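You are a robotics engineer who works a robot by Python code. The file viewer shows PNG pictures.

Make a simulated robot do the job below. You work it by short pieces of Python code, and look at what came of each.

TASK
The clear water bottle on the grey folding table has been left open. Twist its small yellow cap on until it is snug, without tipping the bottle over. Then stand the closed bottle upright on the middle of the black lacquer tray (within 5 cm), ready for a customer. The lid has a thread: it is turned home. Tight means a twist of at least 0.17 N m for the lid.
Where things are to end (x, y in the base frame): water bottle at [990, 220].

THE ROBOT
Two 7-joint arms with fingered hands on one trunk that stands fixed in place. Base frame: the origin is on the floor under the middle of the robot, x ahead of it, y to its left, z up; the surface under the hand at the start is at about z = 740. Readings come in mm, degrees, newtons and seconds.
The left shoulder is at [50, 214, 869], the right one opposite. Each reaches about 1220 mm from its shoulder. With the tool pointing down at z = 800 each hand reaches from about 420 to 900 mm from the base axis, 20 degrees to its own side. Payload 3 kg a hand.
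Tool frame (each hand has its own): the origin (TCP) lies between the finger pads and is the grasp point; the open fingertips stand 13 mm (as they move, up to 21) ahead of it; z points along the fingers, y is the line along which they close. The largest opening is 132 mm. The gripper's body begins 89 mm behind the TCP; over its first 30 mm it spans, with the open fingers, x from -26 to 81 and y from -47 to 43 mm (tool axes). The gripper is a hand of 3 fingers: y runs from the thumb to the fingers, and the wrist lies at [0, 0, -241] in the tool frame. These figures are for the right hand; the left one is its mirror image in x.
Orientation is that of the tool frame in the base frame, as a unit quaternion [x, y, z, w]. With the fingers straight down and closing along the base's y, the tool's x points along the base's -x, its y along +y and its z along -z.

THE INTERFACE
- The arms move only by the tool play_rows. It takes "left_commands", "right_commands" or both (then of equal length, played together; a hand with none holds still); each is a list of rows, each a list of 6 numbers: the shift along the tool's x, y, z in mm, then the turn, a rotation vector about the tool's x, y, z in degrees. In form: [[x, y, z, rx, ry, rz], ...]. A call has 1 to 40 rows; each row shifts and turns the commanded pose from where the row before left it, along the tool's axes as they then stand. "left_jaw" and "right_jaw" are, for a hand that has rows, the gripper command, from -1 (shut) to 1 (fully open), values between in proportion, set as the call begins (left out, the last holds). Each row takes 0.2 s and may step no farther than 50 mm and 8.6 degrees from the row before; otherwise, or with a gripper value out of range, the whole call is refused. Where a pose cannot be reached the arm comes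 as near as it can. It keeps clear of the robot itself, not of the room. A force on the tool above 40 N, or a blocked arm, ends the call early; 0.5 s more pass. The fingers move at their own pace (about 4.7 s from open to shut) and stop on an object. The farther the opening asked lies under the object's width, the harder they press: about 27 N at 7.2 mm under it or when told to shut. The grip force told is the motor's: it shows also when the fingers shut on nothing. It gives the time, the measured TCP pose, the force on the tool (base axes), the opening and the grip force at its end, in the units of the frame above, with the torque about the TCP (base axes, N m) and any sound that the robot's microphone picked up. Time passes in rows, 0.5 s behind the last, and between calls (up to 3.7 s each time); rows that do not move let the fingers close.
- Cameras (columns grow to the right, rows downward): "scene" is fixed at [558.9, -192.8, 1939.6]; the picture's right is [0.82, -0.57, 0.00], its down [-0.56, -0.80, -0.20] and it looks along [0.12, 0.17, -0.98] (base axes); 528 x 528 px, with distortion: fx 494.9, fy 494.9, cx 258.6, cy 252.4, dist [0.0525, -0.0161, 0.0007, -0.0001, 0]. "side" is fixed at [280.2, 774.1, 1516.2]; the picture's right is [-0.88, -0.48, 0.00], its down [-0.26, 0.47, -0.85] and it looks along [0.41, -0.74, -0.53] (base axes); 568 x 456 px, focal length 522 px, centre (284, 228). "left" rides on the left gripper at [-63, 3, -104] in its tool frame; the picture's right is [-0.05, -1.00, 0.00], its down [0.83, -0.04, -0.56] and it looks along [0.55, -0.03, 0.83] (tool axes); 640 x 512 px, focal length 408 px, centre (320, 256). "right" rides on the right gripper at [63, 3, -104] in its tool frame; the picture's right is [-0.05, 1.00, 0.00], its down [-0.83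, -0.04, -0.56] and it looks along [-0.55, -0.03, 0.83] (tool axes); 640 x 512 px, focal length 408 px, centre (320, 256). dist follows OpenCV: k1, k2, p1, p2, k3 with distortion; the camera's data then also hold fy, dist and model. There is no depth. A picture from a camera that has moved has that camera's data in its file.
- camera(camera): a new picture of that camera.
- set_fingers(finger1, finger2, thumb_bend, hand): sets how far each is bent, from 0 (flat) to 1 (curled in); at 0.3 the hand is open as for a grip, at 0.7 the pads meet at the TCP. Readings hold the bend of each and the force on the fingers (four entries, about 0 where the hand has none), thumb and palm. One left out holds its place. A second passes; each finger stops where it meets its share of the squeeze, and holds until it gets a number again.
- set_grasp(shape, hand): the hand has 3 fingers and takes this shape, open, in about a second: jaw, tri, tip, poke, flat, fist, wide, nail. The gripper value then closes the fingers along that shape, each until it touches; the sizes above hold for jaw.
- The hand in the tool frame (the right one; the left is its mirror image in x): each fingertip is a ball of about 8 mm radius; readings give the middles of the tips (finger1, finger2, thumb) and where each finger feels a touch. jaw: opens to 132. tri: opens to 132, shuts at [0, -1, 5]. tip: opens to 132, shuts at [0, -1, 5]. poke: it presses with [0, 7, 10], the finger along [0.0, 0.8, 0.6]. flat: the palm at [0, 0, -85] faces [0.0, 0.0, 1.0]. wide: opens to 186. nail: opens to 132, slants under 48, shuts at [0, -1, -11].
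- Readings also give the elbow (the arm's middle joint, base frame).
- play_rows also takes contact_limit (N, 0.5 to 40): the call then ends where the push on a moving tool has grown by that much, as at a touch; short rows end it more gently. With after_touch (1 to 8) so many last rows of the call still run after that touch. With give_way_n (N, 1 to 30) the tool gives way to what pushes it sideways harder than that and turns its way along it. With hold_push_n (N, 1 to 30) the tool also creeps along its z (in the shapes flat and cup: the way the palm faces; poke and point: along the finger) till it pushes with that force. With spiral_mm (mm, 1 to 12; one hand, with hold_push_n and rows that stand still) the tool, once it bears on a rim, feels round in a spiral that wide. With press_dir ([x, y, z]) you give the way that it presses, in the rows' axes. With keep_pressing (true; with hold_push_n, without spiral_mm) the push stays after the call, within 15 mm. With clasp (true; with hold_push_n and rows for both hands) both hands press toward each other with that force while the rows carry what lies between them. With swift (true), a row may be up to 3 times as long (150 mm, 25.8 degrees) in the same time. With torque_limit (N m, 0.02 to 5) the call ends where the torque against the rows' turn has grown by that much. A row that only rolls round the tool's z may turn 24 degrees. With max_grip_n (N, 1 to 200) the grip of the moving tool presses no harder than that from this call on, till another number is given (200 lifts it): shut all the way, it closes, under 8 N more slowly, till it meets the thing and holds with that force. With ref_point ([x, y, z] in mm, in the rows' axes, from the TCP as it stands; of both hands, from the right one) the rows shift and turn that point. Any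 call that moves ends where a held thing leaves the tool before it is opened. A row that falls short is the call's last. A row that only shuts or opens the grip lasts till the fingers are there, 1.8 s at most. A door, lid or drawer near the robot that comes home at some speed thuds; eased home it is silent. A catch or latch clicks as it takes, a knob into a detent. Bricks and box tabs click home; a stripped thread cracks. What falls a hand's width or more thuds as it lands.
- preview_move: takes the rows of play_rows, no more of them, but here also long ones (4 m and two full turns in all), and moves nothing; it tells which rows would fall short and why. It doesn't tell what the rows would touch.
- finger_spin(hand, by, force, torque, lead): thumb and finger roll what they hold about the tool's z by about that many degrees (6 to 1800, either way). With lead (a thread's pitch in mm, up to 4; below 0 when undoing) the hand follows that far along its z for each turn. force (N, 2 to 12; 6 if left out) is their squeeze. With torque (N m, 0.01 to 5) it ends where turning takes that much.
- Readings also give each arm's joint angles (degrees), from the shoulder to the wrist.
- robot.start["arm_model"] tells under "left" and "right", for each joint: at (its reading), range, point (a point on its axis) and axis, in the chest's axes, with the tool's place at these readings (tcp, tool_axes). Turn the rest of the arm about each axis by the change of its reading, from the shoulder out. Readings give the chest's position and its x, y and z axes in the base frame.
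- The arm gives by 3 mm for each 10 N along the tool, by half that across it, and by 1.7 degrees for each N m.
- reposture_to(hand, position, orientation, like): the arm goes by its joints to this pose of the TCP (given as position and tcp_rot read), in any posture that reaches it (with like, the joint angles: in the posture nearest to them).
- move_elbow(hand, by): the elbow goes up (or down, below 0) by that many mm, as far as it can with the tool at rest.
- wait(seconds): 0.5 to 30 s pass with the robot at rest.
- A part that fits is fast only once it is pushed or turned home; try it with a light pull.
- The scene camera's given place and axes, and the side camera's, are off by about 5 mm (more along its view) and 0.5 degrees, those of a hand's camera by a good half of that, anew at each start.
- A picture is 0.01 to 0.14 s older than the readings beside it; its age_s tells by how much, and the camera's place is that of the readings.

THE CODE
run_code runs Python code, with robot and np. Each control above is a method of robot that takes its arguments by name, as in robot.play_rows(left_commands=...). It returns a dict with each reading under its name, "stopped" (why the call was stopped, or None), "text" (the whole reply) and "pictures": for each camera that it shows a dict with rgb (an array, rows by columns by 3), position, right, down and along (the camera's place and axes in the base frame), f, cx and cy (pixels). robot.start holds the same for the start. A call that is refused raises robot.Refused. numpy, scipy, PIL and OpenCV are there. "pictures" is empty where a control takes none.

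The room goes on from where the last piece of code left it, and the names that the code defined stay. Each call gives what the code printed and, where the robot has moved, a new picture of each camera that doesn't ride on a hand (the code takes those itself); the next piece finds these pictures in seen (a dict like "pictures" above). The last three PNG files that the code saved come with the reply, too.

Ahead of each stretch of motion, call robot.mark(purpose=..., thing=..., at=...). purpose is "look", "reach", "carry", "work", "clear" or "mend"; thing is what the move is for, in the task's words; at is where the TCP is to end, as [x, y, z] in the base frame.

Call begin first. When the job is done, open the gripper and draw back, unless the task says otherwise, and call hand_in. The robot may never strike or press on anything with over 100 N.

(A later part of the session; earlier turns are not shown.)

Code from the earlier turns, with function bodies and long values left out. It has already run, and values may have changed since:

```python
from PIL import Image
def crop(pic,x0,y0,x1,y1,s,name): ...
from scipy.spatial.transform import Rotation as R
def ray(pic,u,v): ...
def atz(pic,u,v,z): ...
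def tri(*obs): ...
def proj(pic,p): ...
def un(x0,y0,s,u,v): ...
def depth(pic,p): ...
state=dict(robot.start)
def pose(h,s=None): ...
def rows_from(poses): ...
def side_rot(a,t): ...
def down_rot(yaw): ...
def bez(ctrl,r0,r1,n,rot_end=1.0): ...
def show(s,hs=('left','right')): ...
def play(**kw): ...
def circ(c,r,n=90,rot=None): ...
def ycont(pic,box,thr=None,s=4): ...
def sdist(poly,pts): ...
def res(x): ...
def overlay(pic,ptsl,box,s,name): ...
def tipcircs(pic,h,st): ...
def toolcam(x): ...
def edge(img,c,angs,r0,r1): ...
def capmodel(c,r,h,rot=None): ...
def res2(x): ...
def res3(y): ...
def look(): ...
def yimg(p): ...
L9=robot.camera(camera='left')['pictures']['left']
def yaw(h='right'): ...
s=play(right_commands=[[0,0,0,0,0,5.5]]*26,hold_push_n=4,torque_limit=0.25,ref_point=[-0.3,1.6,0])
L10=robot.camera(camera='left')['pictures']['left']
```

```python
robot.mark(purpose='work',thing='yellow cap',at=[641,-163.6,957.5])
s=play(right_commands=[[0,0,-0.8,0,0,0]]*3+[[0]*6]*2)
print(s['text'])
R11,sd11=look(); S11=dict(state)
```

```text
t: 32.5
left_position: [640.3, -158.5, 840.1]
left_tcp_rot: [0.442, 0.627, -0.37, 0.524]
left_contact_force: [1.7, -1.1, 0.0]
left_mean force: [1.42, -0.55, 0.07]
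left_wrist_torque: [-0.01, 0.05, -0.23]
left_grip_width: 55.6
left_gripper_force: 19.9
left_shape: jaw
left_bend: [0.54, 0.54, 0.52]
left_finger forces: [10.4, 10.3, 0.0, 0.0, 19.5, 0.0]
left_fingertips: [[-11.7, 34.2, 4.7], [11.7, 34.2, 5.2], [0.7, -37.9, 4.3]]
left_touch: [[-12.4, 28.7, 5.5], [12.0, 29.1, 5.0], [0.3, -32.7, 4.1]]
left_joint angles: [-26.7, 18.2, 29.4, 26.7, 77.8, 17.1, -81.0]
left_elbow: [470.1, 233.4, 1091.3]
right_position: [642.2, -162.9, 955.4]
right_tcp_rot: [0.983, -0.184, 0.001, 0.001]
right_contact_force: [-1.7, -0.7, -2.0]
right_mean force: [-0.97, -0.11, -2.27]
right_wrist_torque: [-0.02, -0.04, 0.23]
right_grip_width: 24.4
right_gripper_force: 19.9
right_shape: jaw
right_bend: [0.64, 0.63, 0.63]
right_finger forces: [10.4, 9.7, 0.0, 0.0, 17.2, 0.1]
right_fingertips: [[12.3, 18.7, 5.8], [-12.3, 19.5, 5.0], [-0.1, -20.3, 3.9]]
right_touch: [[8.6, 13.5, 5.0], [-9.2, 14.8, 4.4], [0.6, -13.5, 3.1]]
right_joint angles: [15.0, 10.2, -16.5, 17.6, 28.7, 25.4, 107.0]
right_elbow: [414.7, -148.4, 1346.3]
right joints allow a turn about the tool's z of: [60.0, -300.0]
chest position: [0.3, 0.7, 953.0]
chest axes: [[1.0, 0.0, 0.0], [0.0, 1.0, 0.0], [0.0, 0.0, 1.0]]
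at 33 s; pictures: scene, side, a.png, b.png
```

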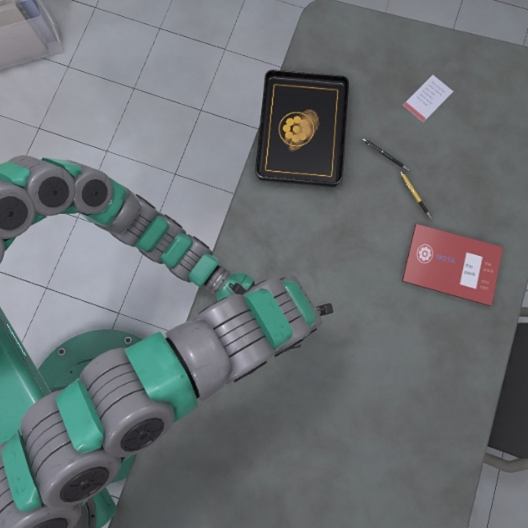

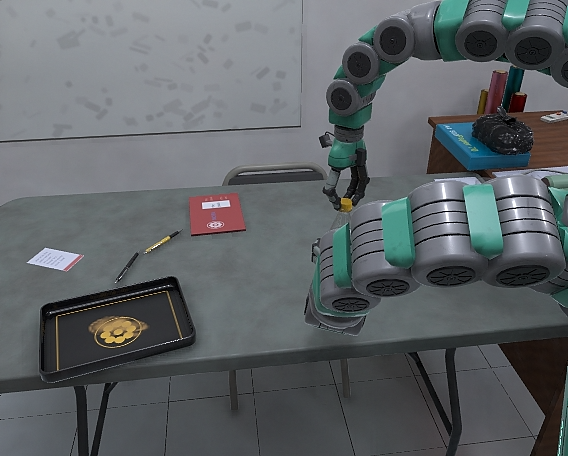

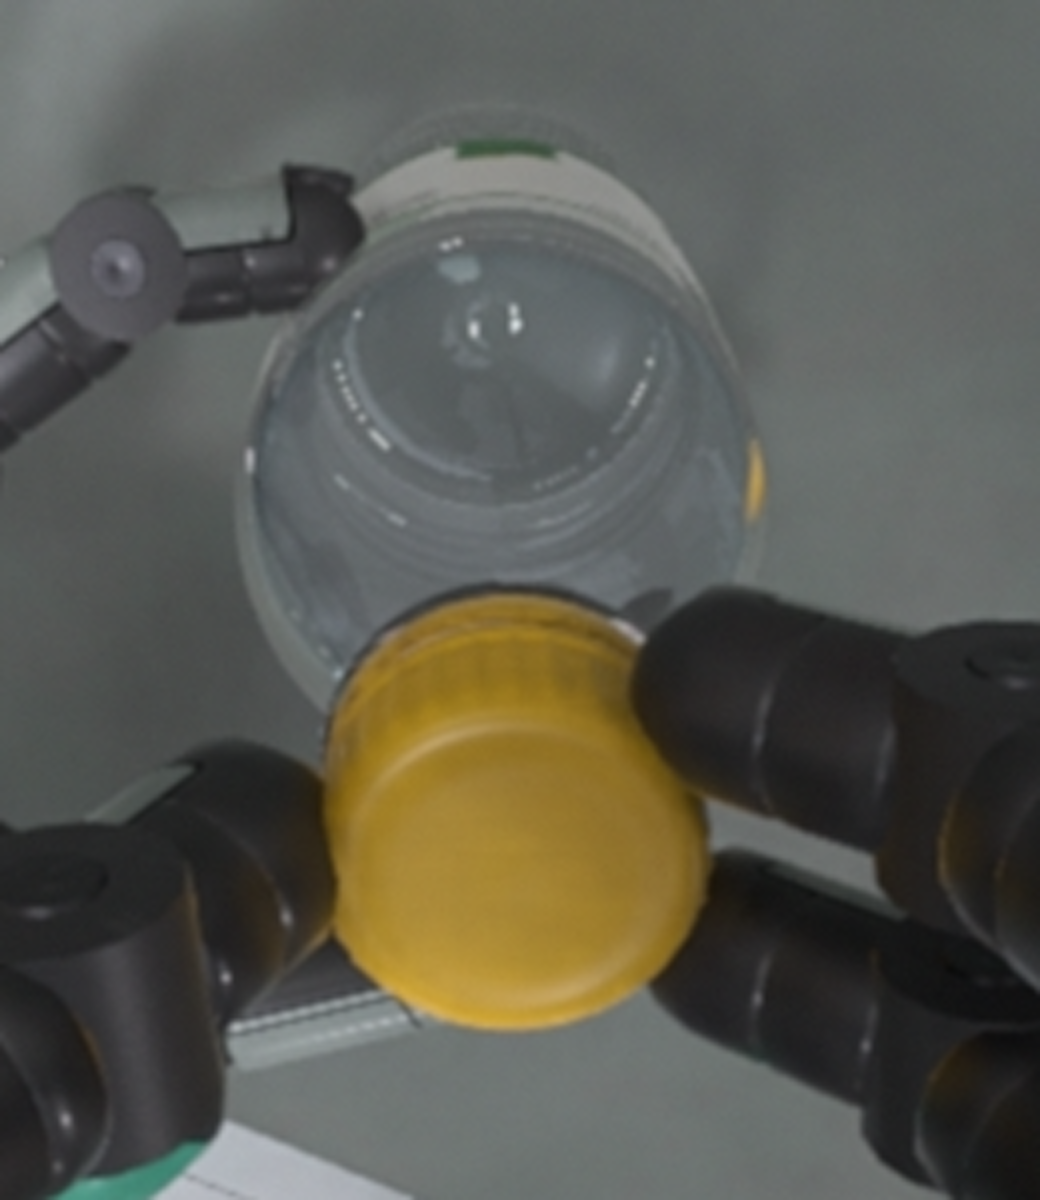

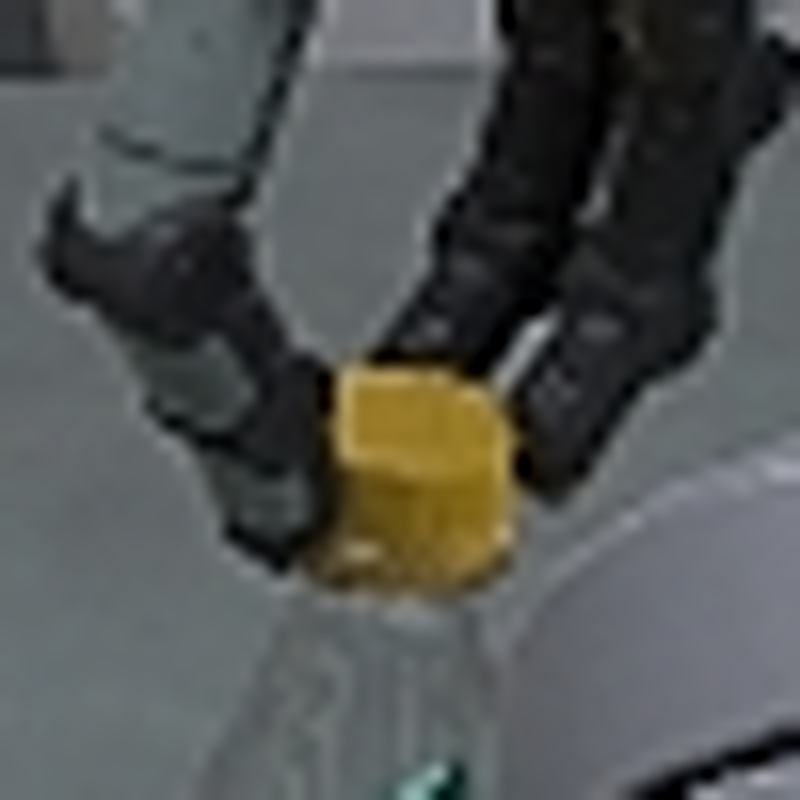

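```python
pr,rr=pose('right')
endR=np.array([600,-290,1070.])
psR=bez([pr,pr+[0,0,90],endR],rr,rr,9)
rowsR=[[0]*6]*3+rows_from(psR)
pv=robot.preview_move(right_commands=rowsR)['text'];print(pv); assert 'every row' in pv
robot.mark(purpose='clear',thing='yellow cap',at=endR.tolist())
s=play(right_commands=rowsR,right_jaw=0.1)
show(s)
pl,rl=pose('left')
rT=R.from_euler('z',35,degrees=True)*rl
T=np.array([990,220,0.])-rT.apply([0,-1.7,4.4]); T[2]=856
psL=bez([pl,pl+[0,0,105],T+[0,0,100],T],rl,rT,24)
print(np.abs(rows_from(psL)).max(0))
print([(round(float(np.hypot(*(p[:2]-T[:2])))),round(float(p[2]-840+741))) for p,_ in psL])
print(robot.preview_move(left_commands=rows_from(psL+[(T-[0,0,18],rT)]))['text'])
crop(robot.camera(camera='side')['pictures']['side'],320,175,370,225,16,'b.png')
```

```text
every row is in reach
right fingertips at the last pose, as now bent (base frame): [[603.0, -312.0, 1067.0], [580.0, -303.0, 1067.0], [606.0, -272.0, 1068.0]]
t 36.6 stopped None
  left position [640.2, -158.2, 840.0]
  left tcp_rot [0.441, 0.627, -0.37, 0.525]
  left contact_force [-0.6, 0.0, -0.6]
  left wrist_torque [0.0, 0.02, 0.01]
  left grip_width 55.6
  left gripper_force 19.3
  left finger forces [10.5, 10.4, 0.1, 0.1, 21.0, 0.1]
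  left fingertips [[-11.7, 34.2, 4.7], [11.7, 34.2, 5.2], [-1.0, -39.0, 3.9]]
  left joint angles [-26.8, 18.2, 29.8, 26.8, 78.0, 16.9, -81.5]
  right position [599.8, -292.0, 1070.6]
  right tcp_rot [0.982, -0.188, 0.0, 0.0]
  right contact_force [0.6, -0.5, 0.0]
  right wrist_torque [-0.02, -0.01, -0.01]
  right grip_width 71.8
  right gripper_force 0.2
  right finger forces [0.1, 0.0, 0.1, 0.1, 0.0, 0.0]
  right fingertips [[11.8, 43.7, 5.5], [-10.8, 43.7, 5.4], [0.7, -45.7, 4.0]]
  right joint angles [23.6, 7.6, -11.0, 16.6, 20.3, 29.8, 96.7]
[8.45308278e+00 4.17961041e+01 1.16837702e+01 1.89921090e+00
 1.79372812e-03 3.37693427e-01]
[(516, 741), (516, 747), (514, 754), (509, 762), (500, 771), (487, 781), (468, 790), (444, 799), (414, 808), (380, 814), (342, 820), (301, 824), (258, 826), (216, 826), (175, 824), (136, 821), (102, 816), (73, 809), (48, 802), (30, 794), (16, 785), (8, 777), (3, 769), (0, 762), (0, 757)]
every row is in reach
left fingertips at the last pose, as now bent (base frame): [[1012.0, 248.0, 849.0], [1009.0, 251.0, 825.0], [968.0, 190.0, 837.0]]
at 37 s; pictures: scene, side, b.png
```

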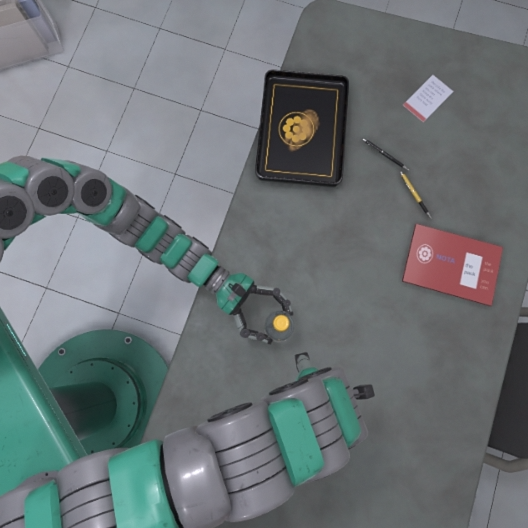

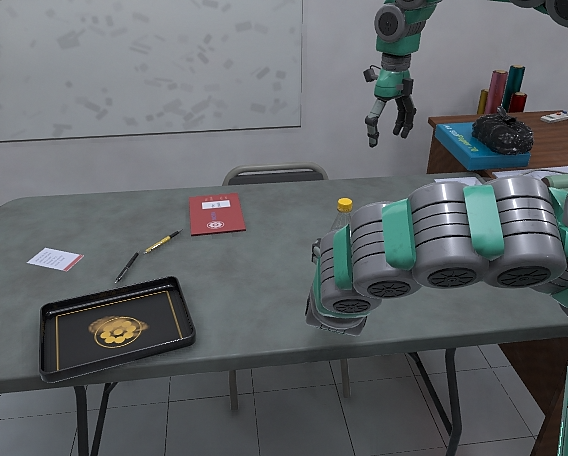

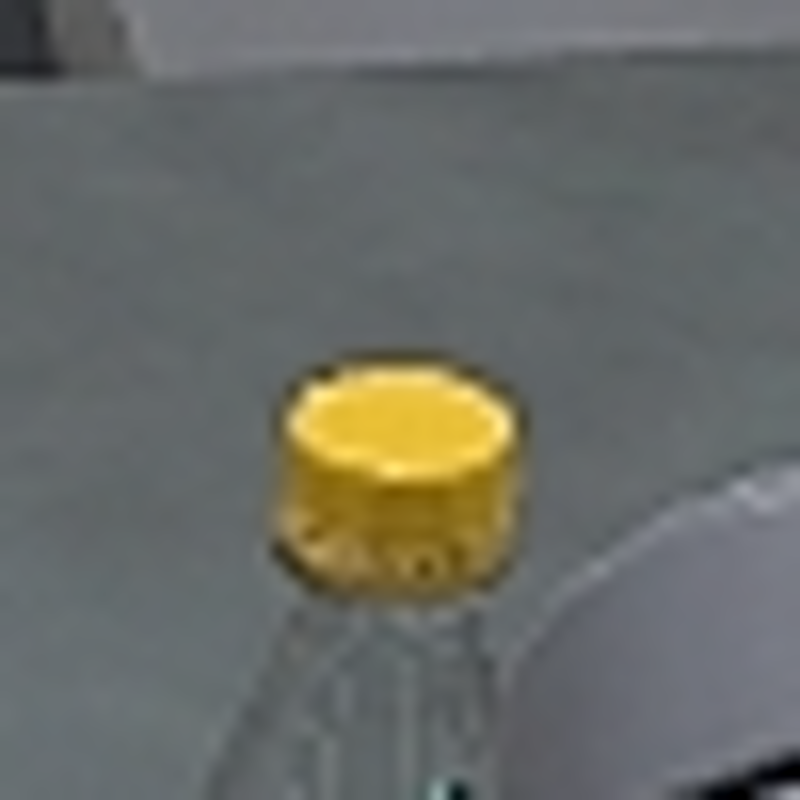

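```python
overlay(seen['scene'],[circ([990,220,745],32)],(245,60,360,195),6,'a.png')
overlay(seen['side'],[circ([990,220,745],32)],(30,265,210,390),5,'b.png')
```

```text
at 37 s; pictures: a.png, b.png
```

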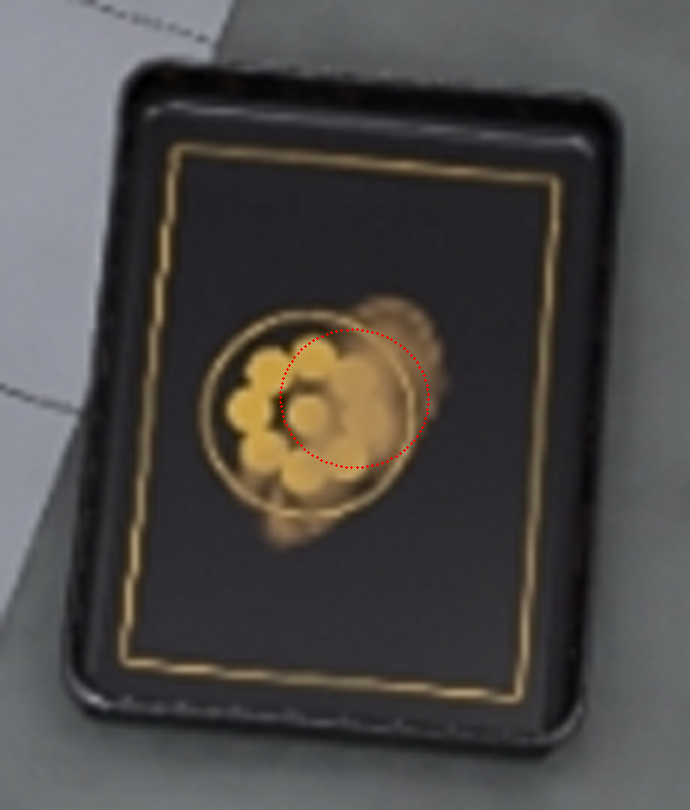

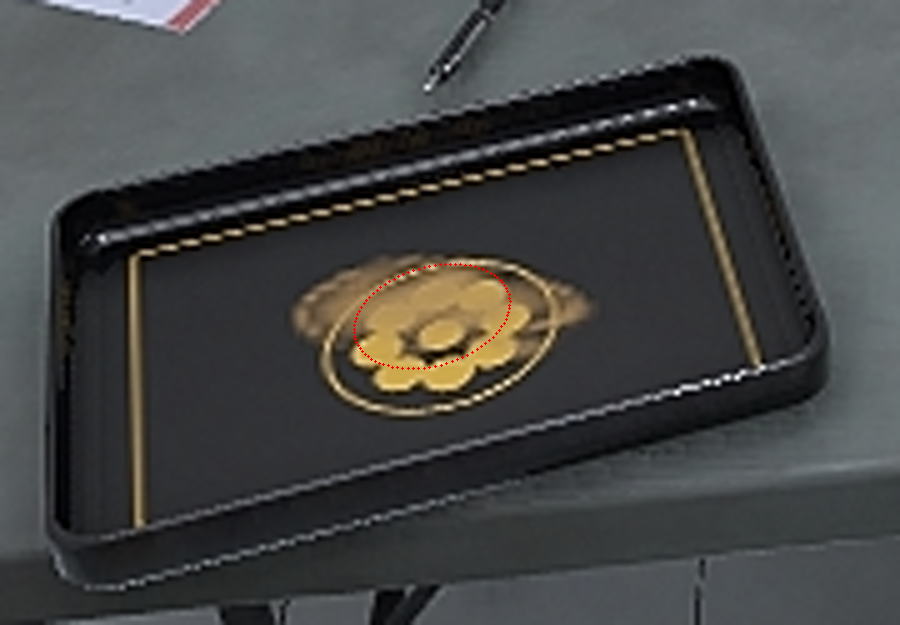

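```python
robot.mark(purpose='carry',thing='water bottle',at=[float(T[0]),float(T[1]),844.])
s=play(left_commands=rows_from(psL))
print(s['text'])
L12=robot.camera(camera='left')['pictures']['left']; Image.fromarray(L12['rgb']).save('c.png')
```

```text
t: 41.8
left_position: [987.5, 226.1, 856.6]
left_tcp_rot: [0.231, 0.732, -0.195, 0.61]
left_contact_force: [0.2, -0.7, -4.2]
left_wrist_torque: [0.0, 0.04, 0.0]
left_grip_width: 55.6
left_gripper_force: 20.1
left_shape: jaw
left_bend: [0.54, 0.54, 0.52]
left_finger forces: [10.4, 10.7, 0.0, 0.0, 21.0, 0.1]
left_fingertips: [[-11.7, 34.2, 4.7], [11.7, 34.2, 5.2], [-1.0, -39.0, 3.9]]
left_touch: [[-12.0, 29.3, 4.5], [12.0, 28.7, 5.6], [0.3, -32.6, 3.7]]
left_joint angles: [-11.8, 27.4, 20.5, 9.8, 91.5, 20.0, -32.4]
left_elbow: [549.1, 327.7, 1039.4]
right_position: [599.9, -291.5, 1070.6]
right_tcp_rot: [0.982, -0.188, 0.0, 0.001]
right_contact_force: [-0.7, 1.1, -0.1]
right_wrist_torque: [0.01, -0.02, -0.02]
right_grip_width: 71.8
right_gripper_force: 0.1
right_shape: jaw
right_bend: [0.48, 0.48, 0.48]
right_finger forces: [0.0, 0.0, 0.0, 0.0, 0.0, 0.0]
right_fingertips: [[11.8, 43.7, 5.5], [-10.8, 43.7, 5.4], [0.7, -45.7, 4.0]]
right_joint angles: [23.5, 7.6, -11.0, 16.6, 20.3, 29.8, 96.8]
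right_elbow: [362.0, -227.5, 1414.4]
left joints allow a turn about the tool's z of: [170.0, -210.0]
chest position: [0.3, 0.7, 953.0]
chest axes: [[1.0, 0.0001, -0.0001], [-0.0001, 1.0, 0.0], [0.0001, 0.0, 1.0]]
at 42 s; pictures: scene, side, c.png
```

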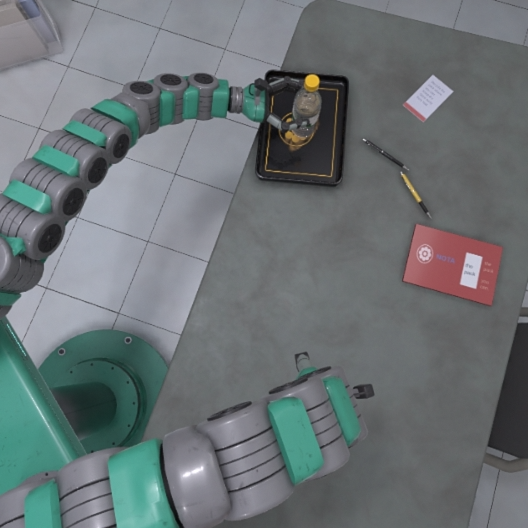

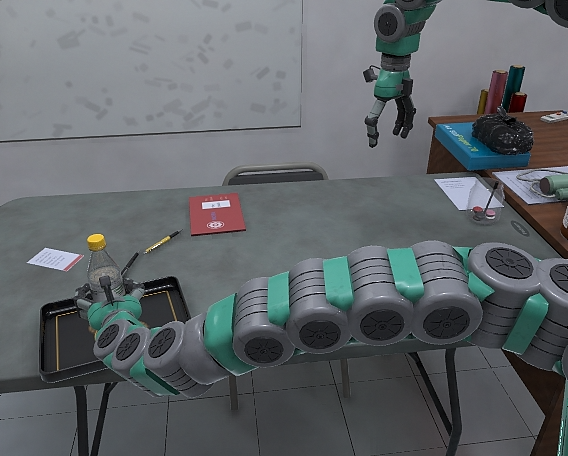

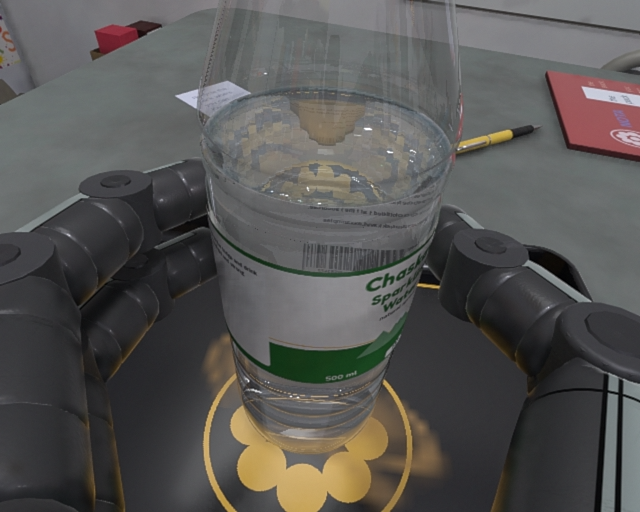

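```python
pl,rl=pose('left')
dn=rl.inv().apply([0,0,-1])
rows=[[*map(float,dn*d),0,0,0] for d in [2.5,2.5,2,2]+[1.2]*10]
robot.mark(purpose='carry',thing='water bottle',at=[float(T[0]),float(T[1]),844.])
s=play(left_commands=rows,contact_limit=4)
print(s['text'])
L13=robot.camera(camera='left')['pictures']['left']; Image.fromarray(L13['rgb']).save('c.png')
```

```text
t: 44.1
left_position: [988.1, 223.9, 844.5]
left_tcp_rot: [0.231, 0.731, -0.195, 0.612]
left_contact_force: [-0.2, 0.7, -3.1]
left_wrist_torque: [-0.03, 0.01, -0.03]
left_grip_width: 55.6
left_gripper_force: 19.6
left_shape: jaw
left_bend: [0.54, 0.54, 0.52]
left_finger forces: [10.4, 10.7, 0.0, 0.0, 21.0, 0.0]
left_fingertips: [[-11.7, 34.2, 4.7], [11.7, 34.2, 5.2], [-1.0, -39.0, 3.9]]
left_touch: [[-12.4, 28.9, 4.1], [11.9, 29.3, 5.4], [-0.1, -33.0, 4.2]]
left_joint angles: [-12.3, 28.0, 20.6, 9.5, 92.7, 20.2, -32.6]
left_elbow: [554.0, 327.8, 1029.7]
right_position: [599.8, -291.7, 1070.6]
right_tcp_rot: [0.982, -0.188, 0.0, 0.001]
right_contact_force: [-1.0, -0.5, 0.4]
right_wrist_torque: [0.01, 0.01, 0.0]
right_grip_width: 71.8
right_gripper_force: 0.0
right_shape: jaw
right_bend: [0.48, 0.48, 0.48]
right_finger forces: [0.1, 0.1, 0.0, 0.0, 0.1, 0.0]
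right_fingertips: [[11.8, 43.7, 5.5], [-10.8, 43.7, 5.4], [0.7, -45.7, 4.0]]
right_joint angles: [23.6, 7.6, -11.0, 16.6, 20.3, 29.8, 96.8]
right_elbow: [361.9, -230.3, 1417.0]
left joints allow a turn about the tool's z of: [160.0, -210.0]
chest position: [0.3, 0.7, 953.0]
chest axes: [[1.0, 0.0, 0.0], [0.0, 1.0, 0.0], [0.0, 0.0, 1.0]]
stopped in row 9 (left hand): the force on the tool changed by as much as was asked; the commanded pose now lies on the row's line, as far along as the tool got
at 44 s; pictures: scene, side, c.png
```

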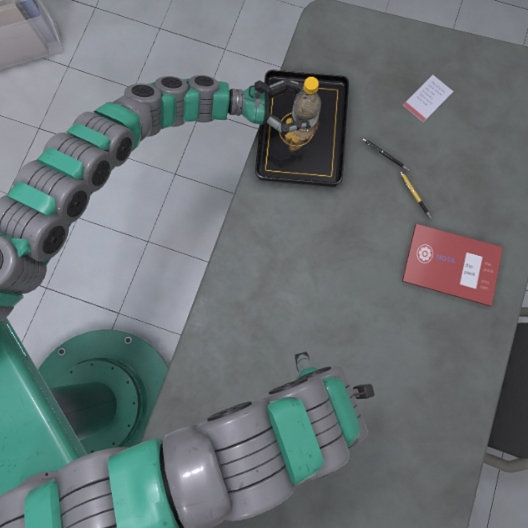

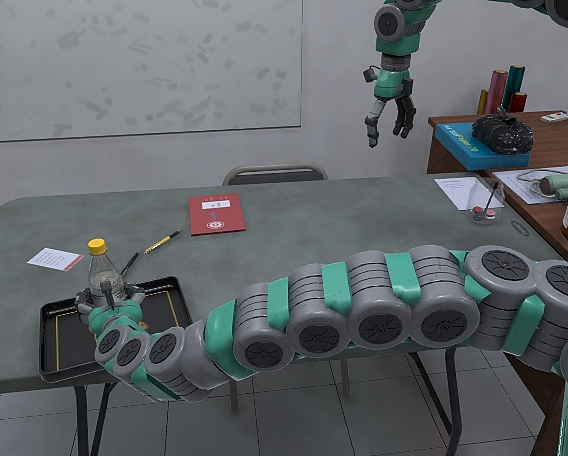

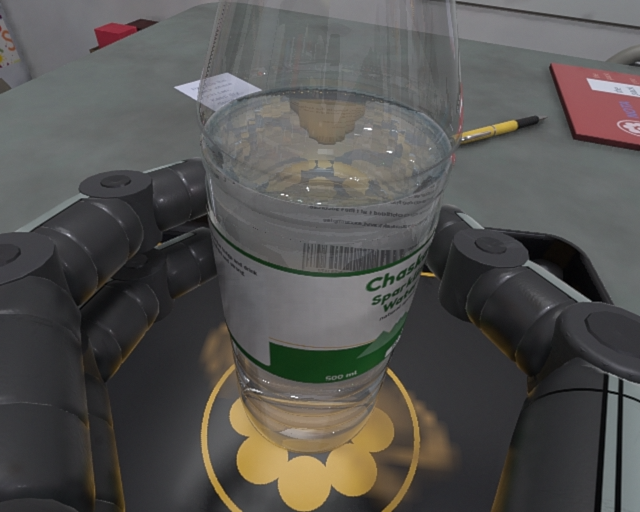

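```python
pl,rl=pose('left'); z2=rl.apply([0,0,1])
endL=pl-150*z2+[0,0,60]
psL=bez([pl,pl-95*z2,endL],rl,rl,10)
rows=[[*map(float,dn*0.5),0,0,0]]+[[0]*6]*5+rows_from(psL)
pv=robot.preview_move(left_commands=rows)['text'];print(pv); assert 'every row' in pv
robot.mark(purpose='clear',thing='water bottle',at=endL.tolist())
s=play(left_commands=rows,left_jaw=1)
print(s['text'])
L14=robot.camera(camera='left')['pictures']['left']; Image.fromarray(L14['rgb']).save('c.png')
sdF=robot.camera(camera='side')['pictures']['side']; scF=robot.camera(camera='scene')['pictures']['scene']
overlay(sdF,[circ([990,220,745],32),circ([990,220,959],15)],(30,225,210,390),5,'a.png')
overlay(scF,[circ([990,220,745],32),circ([990,220,959],15)],(245,60,360,195),6,'b.png')
```

```text
every row is in reach
left fingertips at the last pose, as now bent (base frame): [[892.0, 334.0, 941.0], [888.0, 336.0, 918.0], [847.0, 276.0, 930.0]]
t: 49.2
left_position: [866.1, 310.7, 928.8]
left_tcp_rot: [0.229, 0.731, -0.194, 0.612]
left_contact_force: [-0.1, -0.6, 0.6]
left_wrist_torque: [-0.02, 0.02, -0.01]
left_grip_width: 131.6
left_gripper_force: 0.1
left_shape: jaw
left_bend: [0.3, 0.3, 0.3]
left_finger forces: [0.0, 0.0, 0.0, 0.0, 0.1, 0.1]
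left_fingertips: [[-11.7, 73.8, 5.2], [11.9, 74.3, 6.6], [0.3, -74.6, 3.8]]
left_joint angles: [-4.3, 18.9, 28.4, 17.0, 68.6, 19.2, -43.1]
left_elbow: [445.2, 440.3, 1139.7]
right_position: [599.8, -291.6, 1070.6]
right_tcp_rot: [0.982, -0.188, 0.0, 0.001]
right_contact_force: [0.3, 0.0, 0.7]
right_wrist_torque: [0.04, 0.0, -0.02]
right_grip_width: 71.8
right_gripper_force: 0.1
right_shape: jaw
right_bend: [0.48, 0.48, 0.48]
right_finger forces: [0.1, 0.0, 0.0, 0.0, 0.0, 0.0]
right_fingertips: [[11.8, 43.7, 5.5], [-10.8, 43.7, 5.4], [0.7, -45.7, 4.0]]
right_joint angles: [23.5, 7.6, -11.0, 16.6, 20.3, 29.8, 96.8]
right_elbow: [361.9, -230.3, 1417.0]
left joints allow a turn about the tool's z of: [130.0, -220.0]
chest position: [0.3, 0.7, 953.0]
chest axes: [[1.0, -0.0001, 0.0], [0.0001, 1.0, 0.0], [0.0, 0.0, 1.0]]
at 49 s; pictures: scene, side, c.png, a.png, b.png
```

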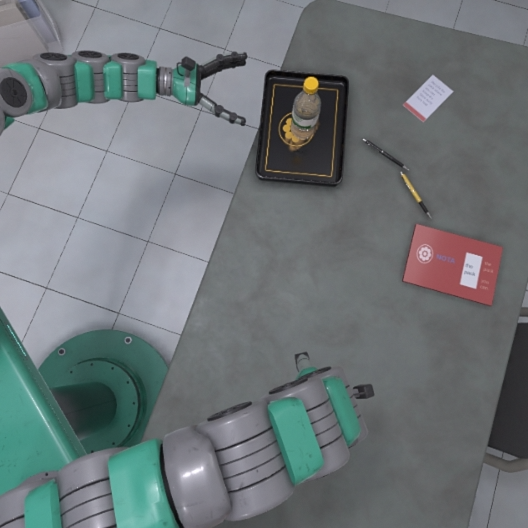

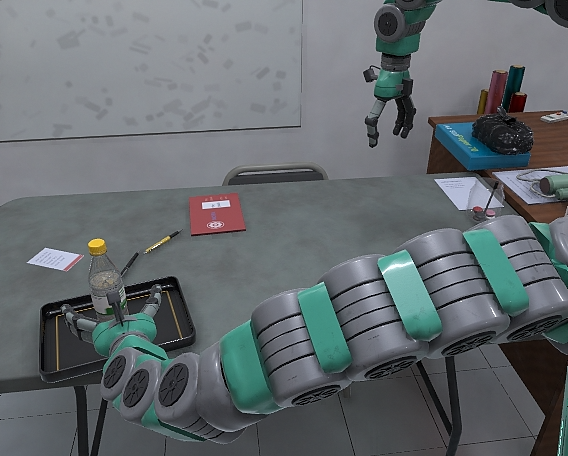

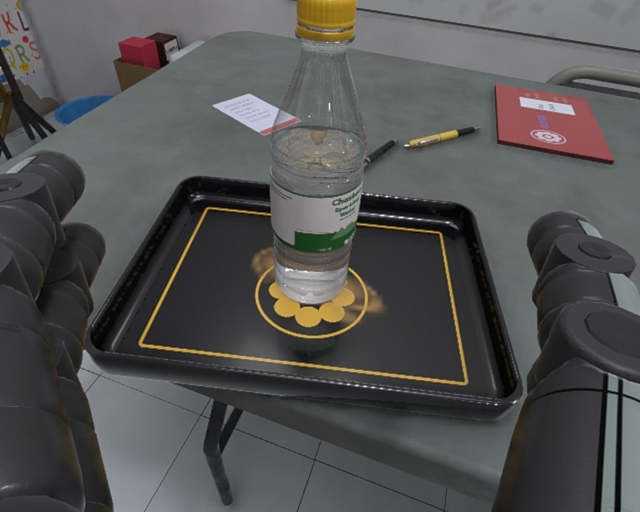

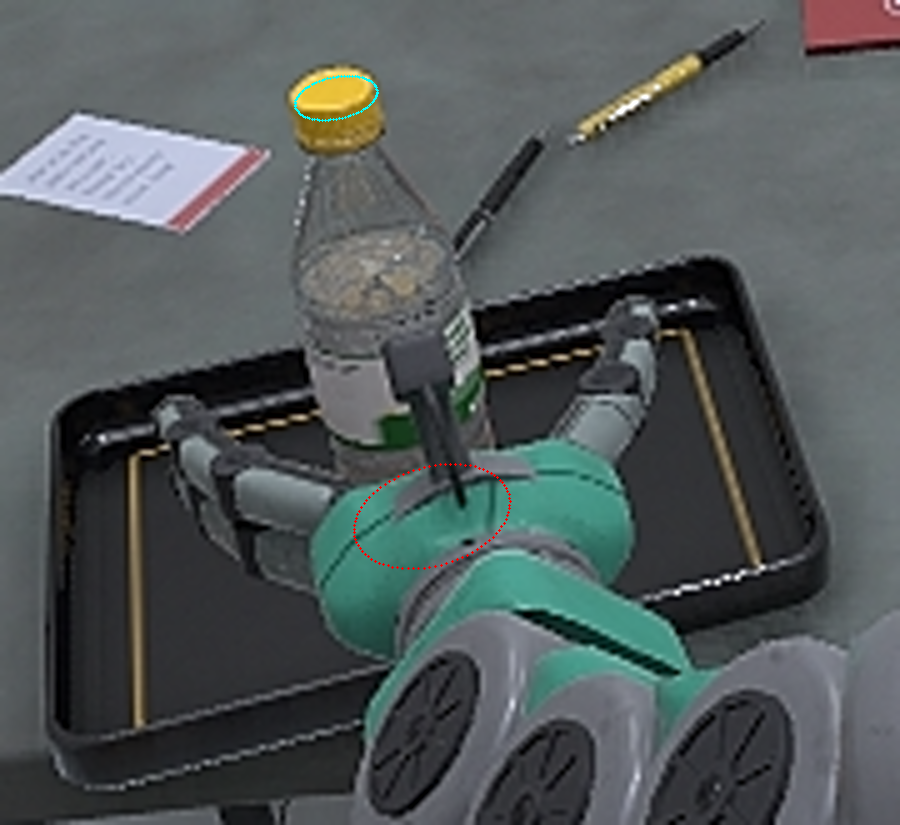

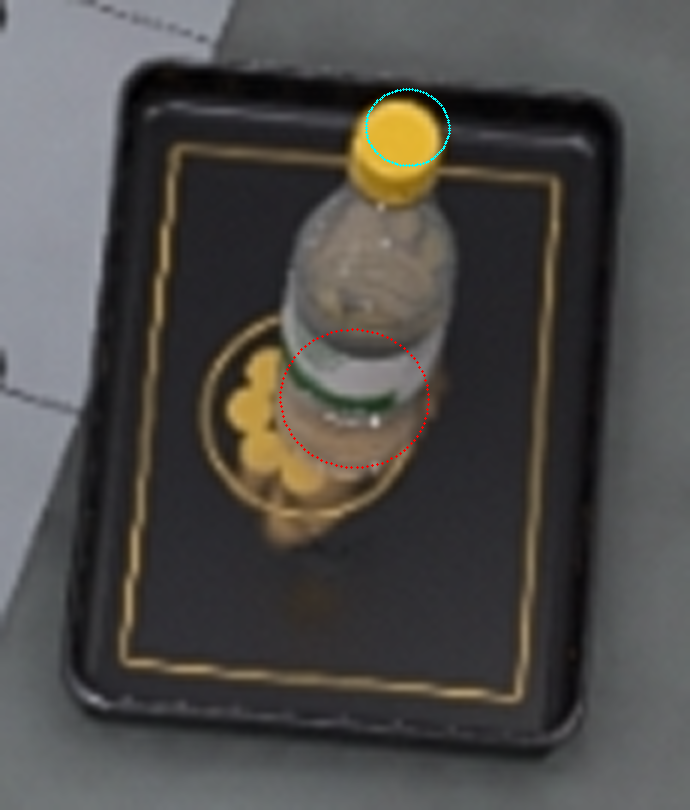

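Request:
hand_in()

```text
Handed in.
```

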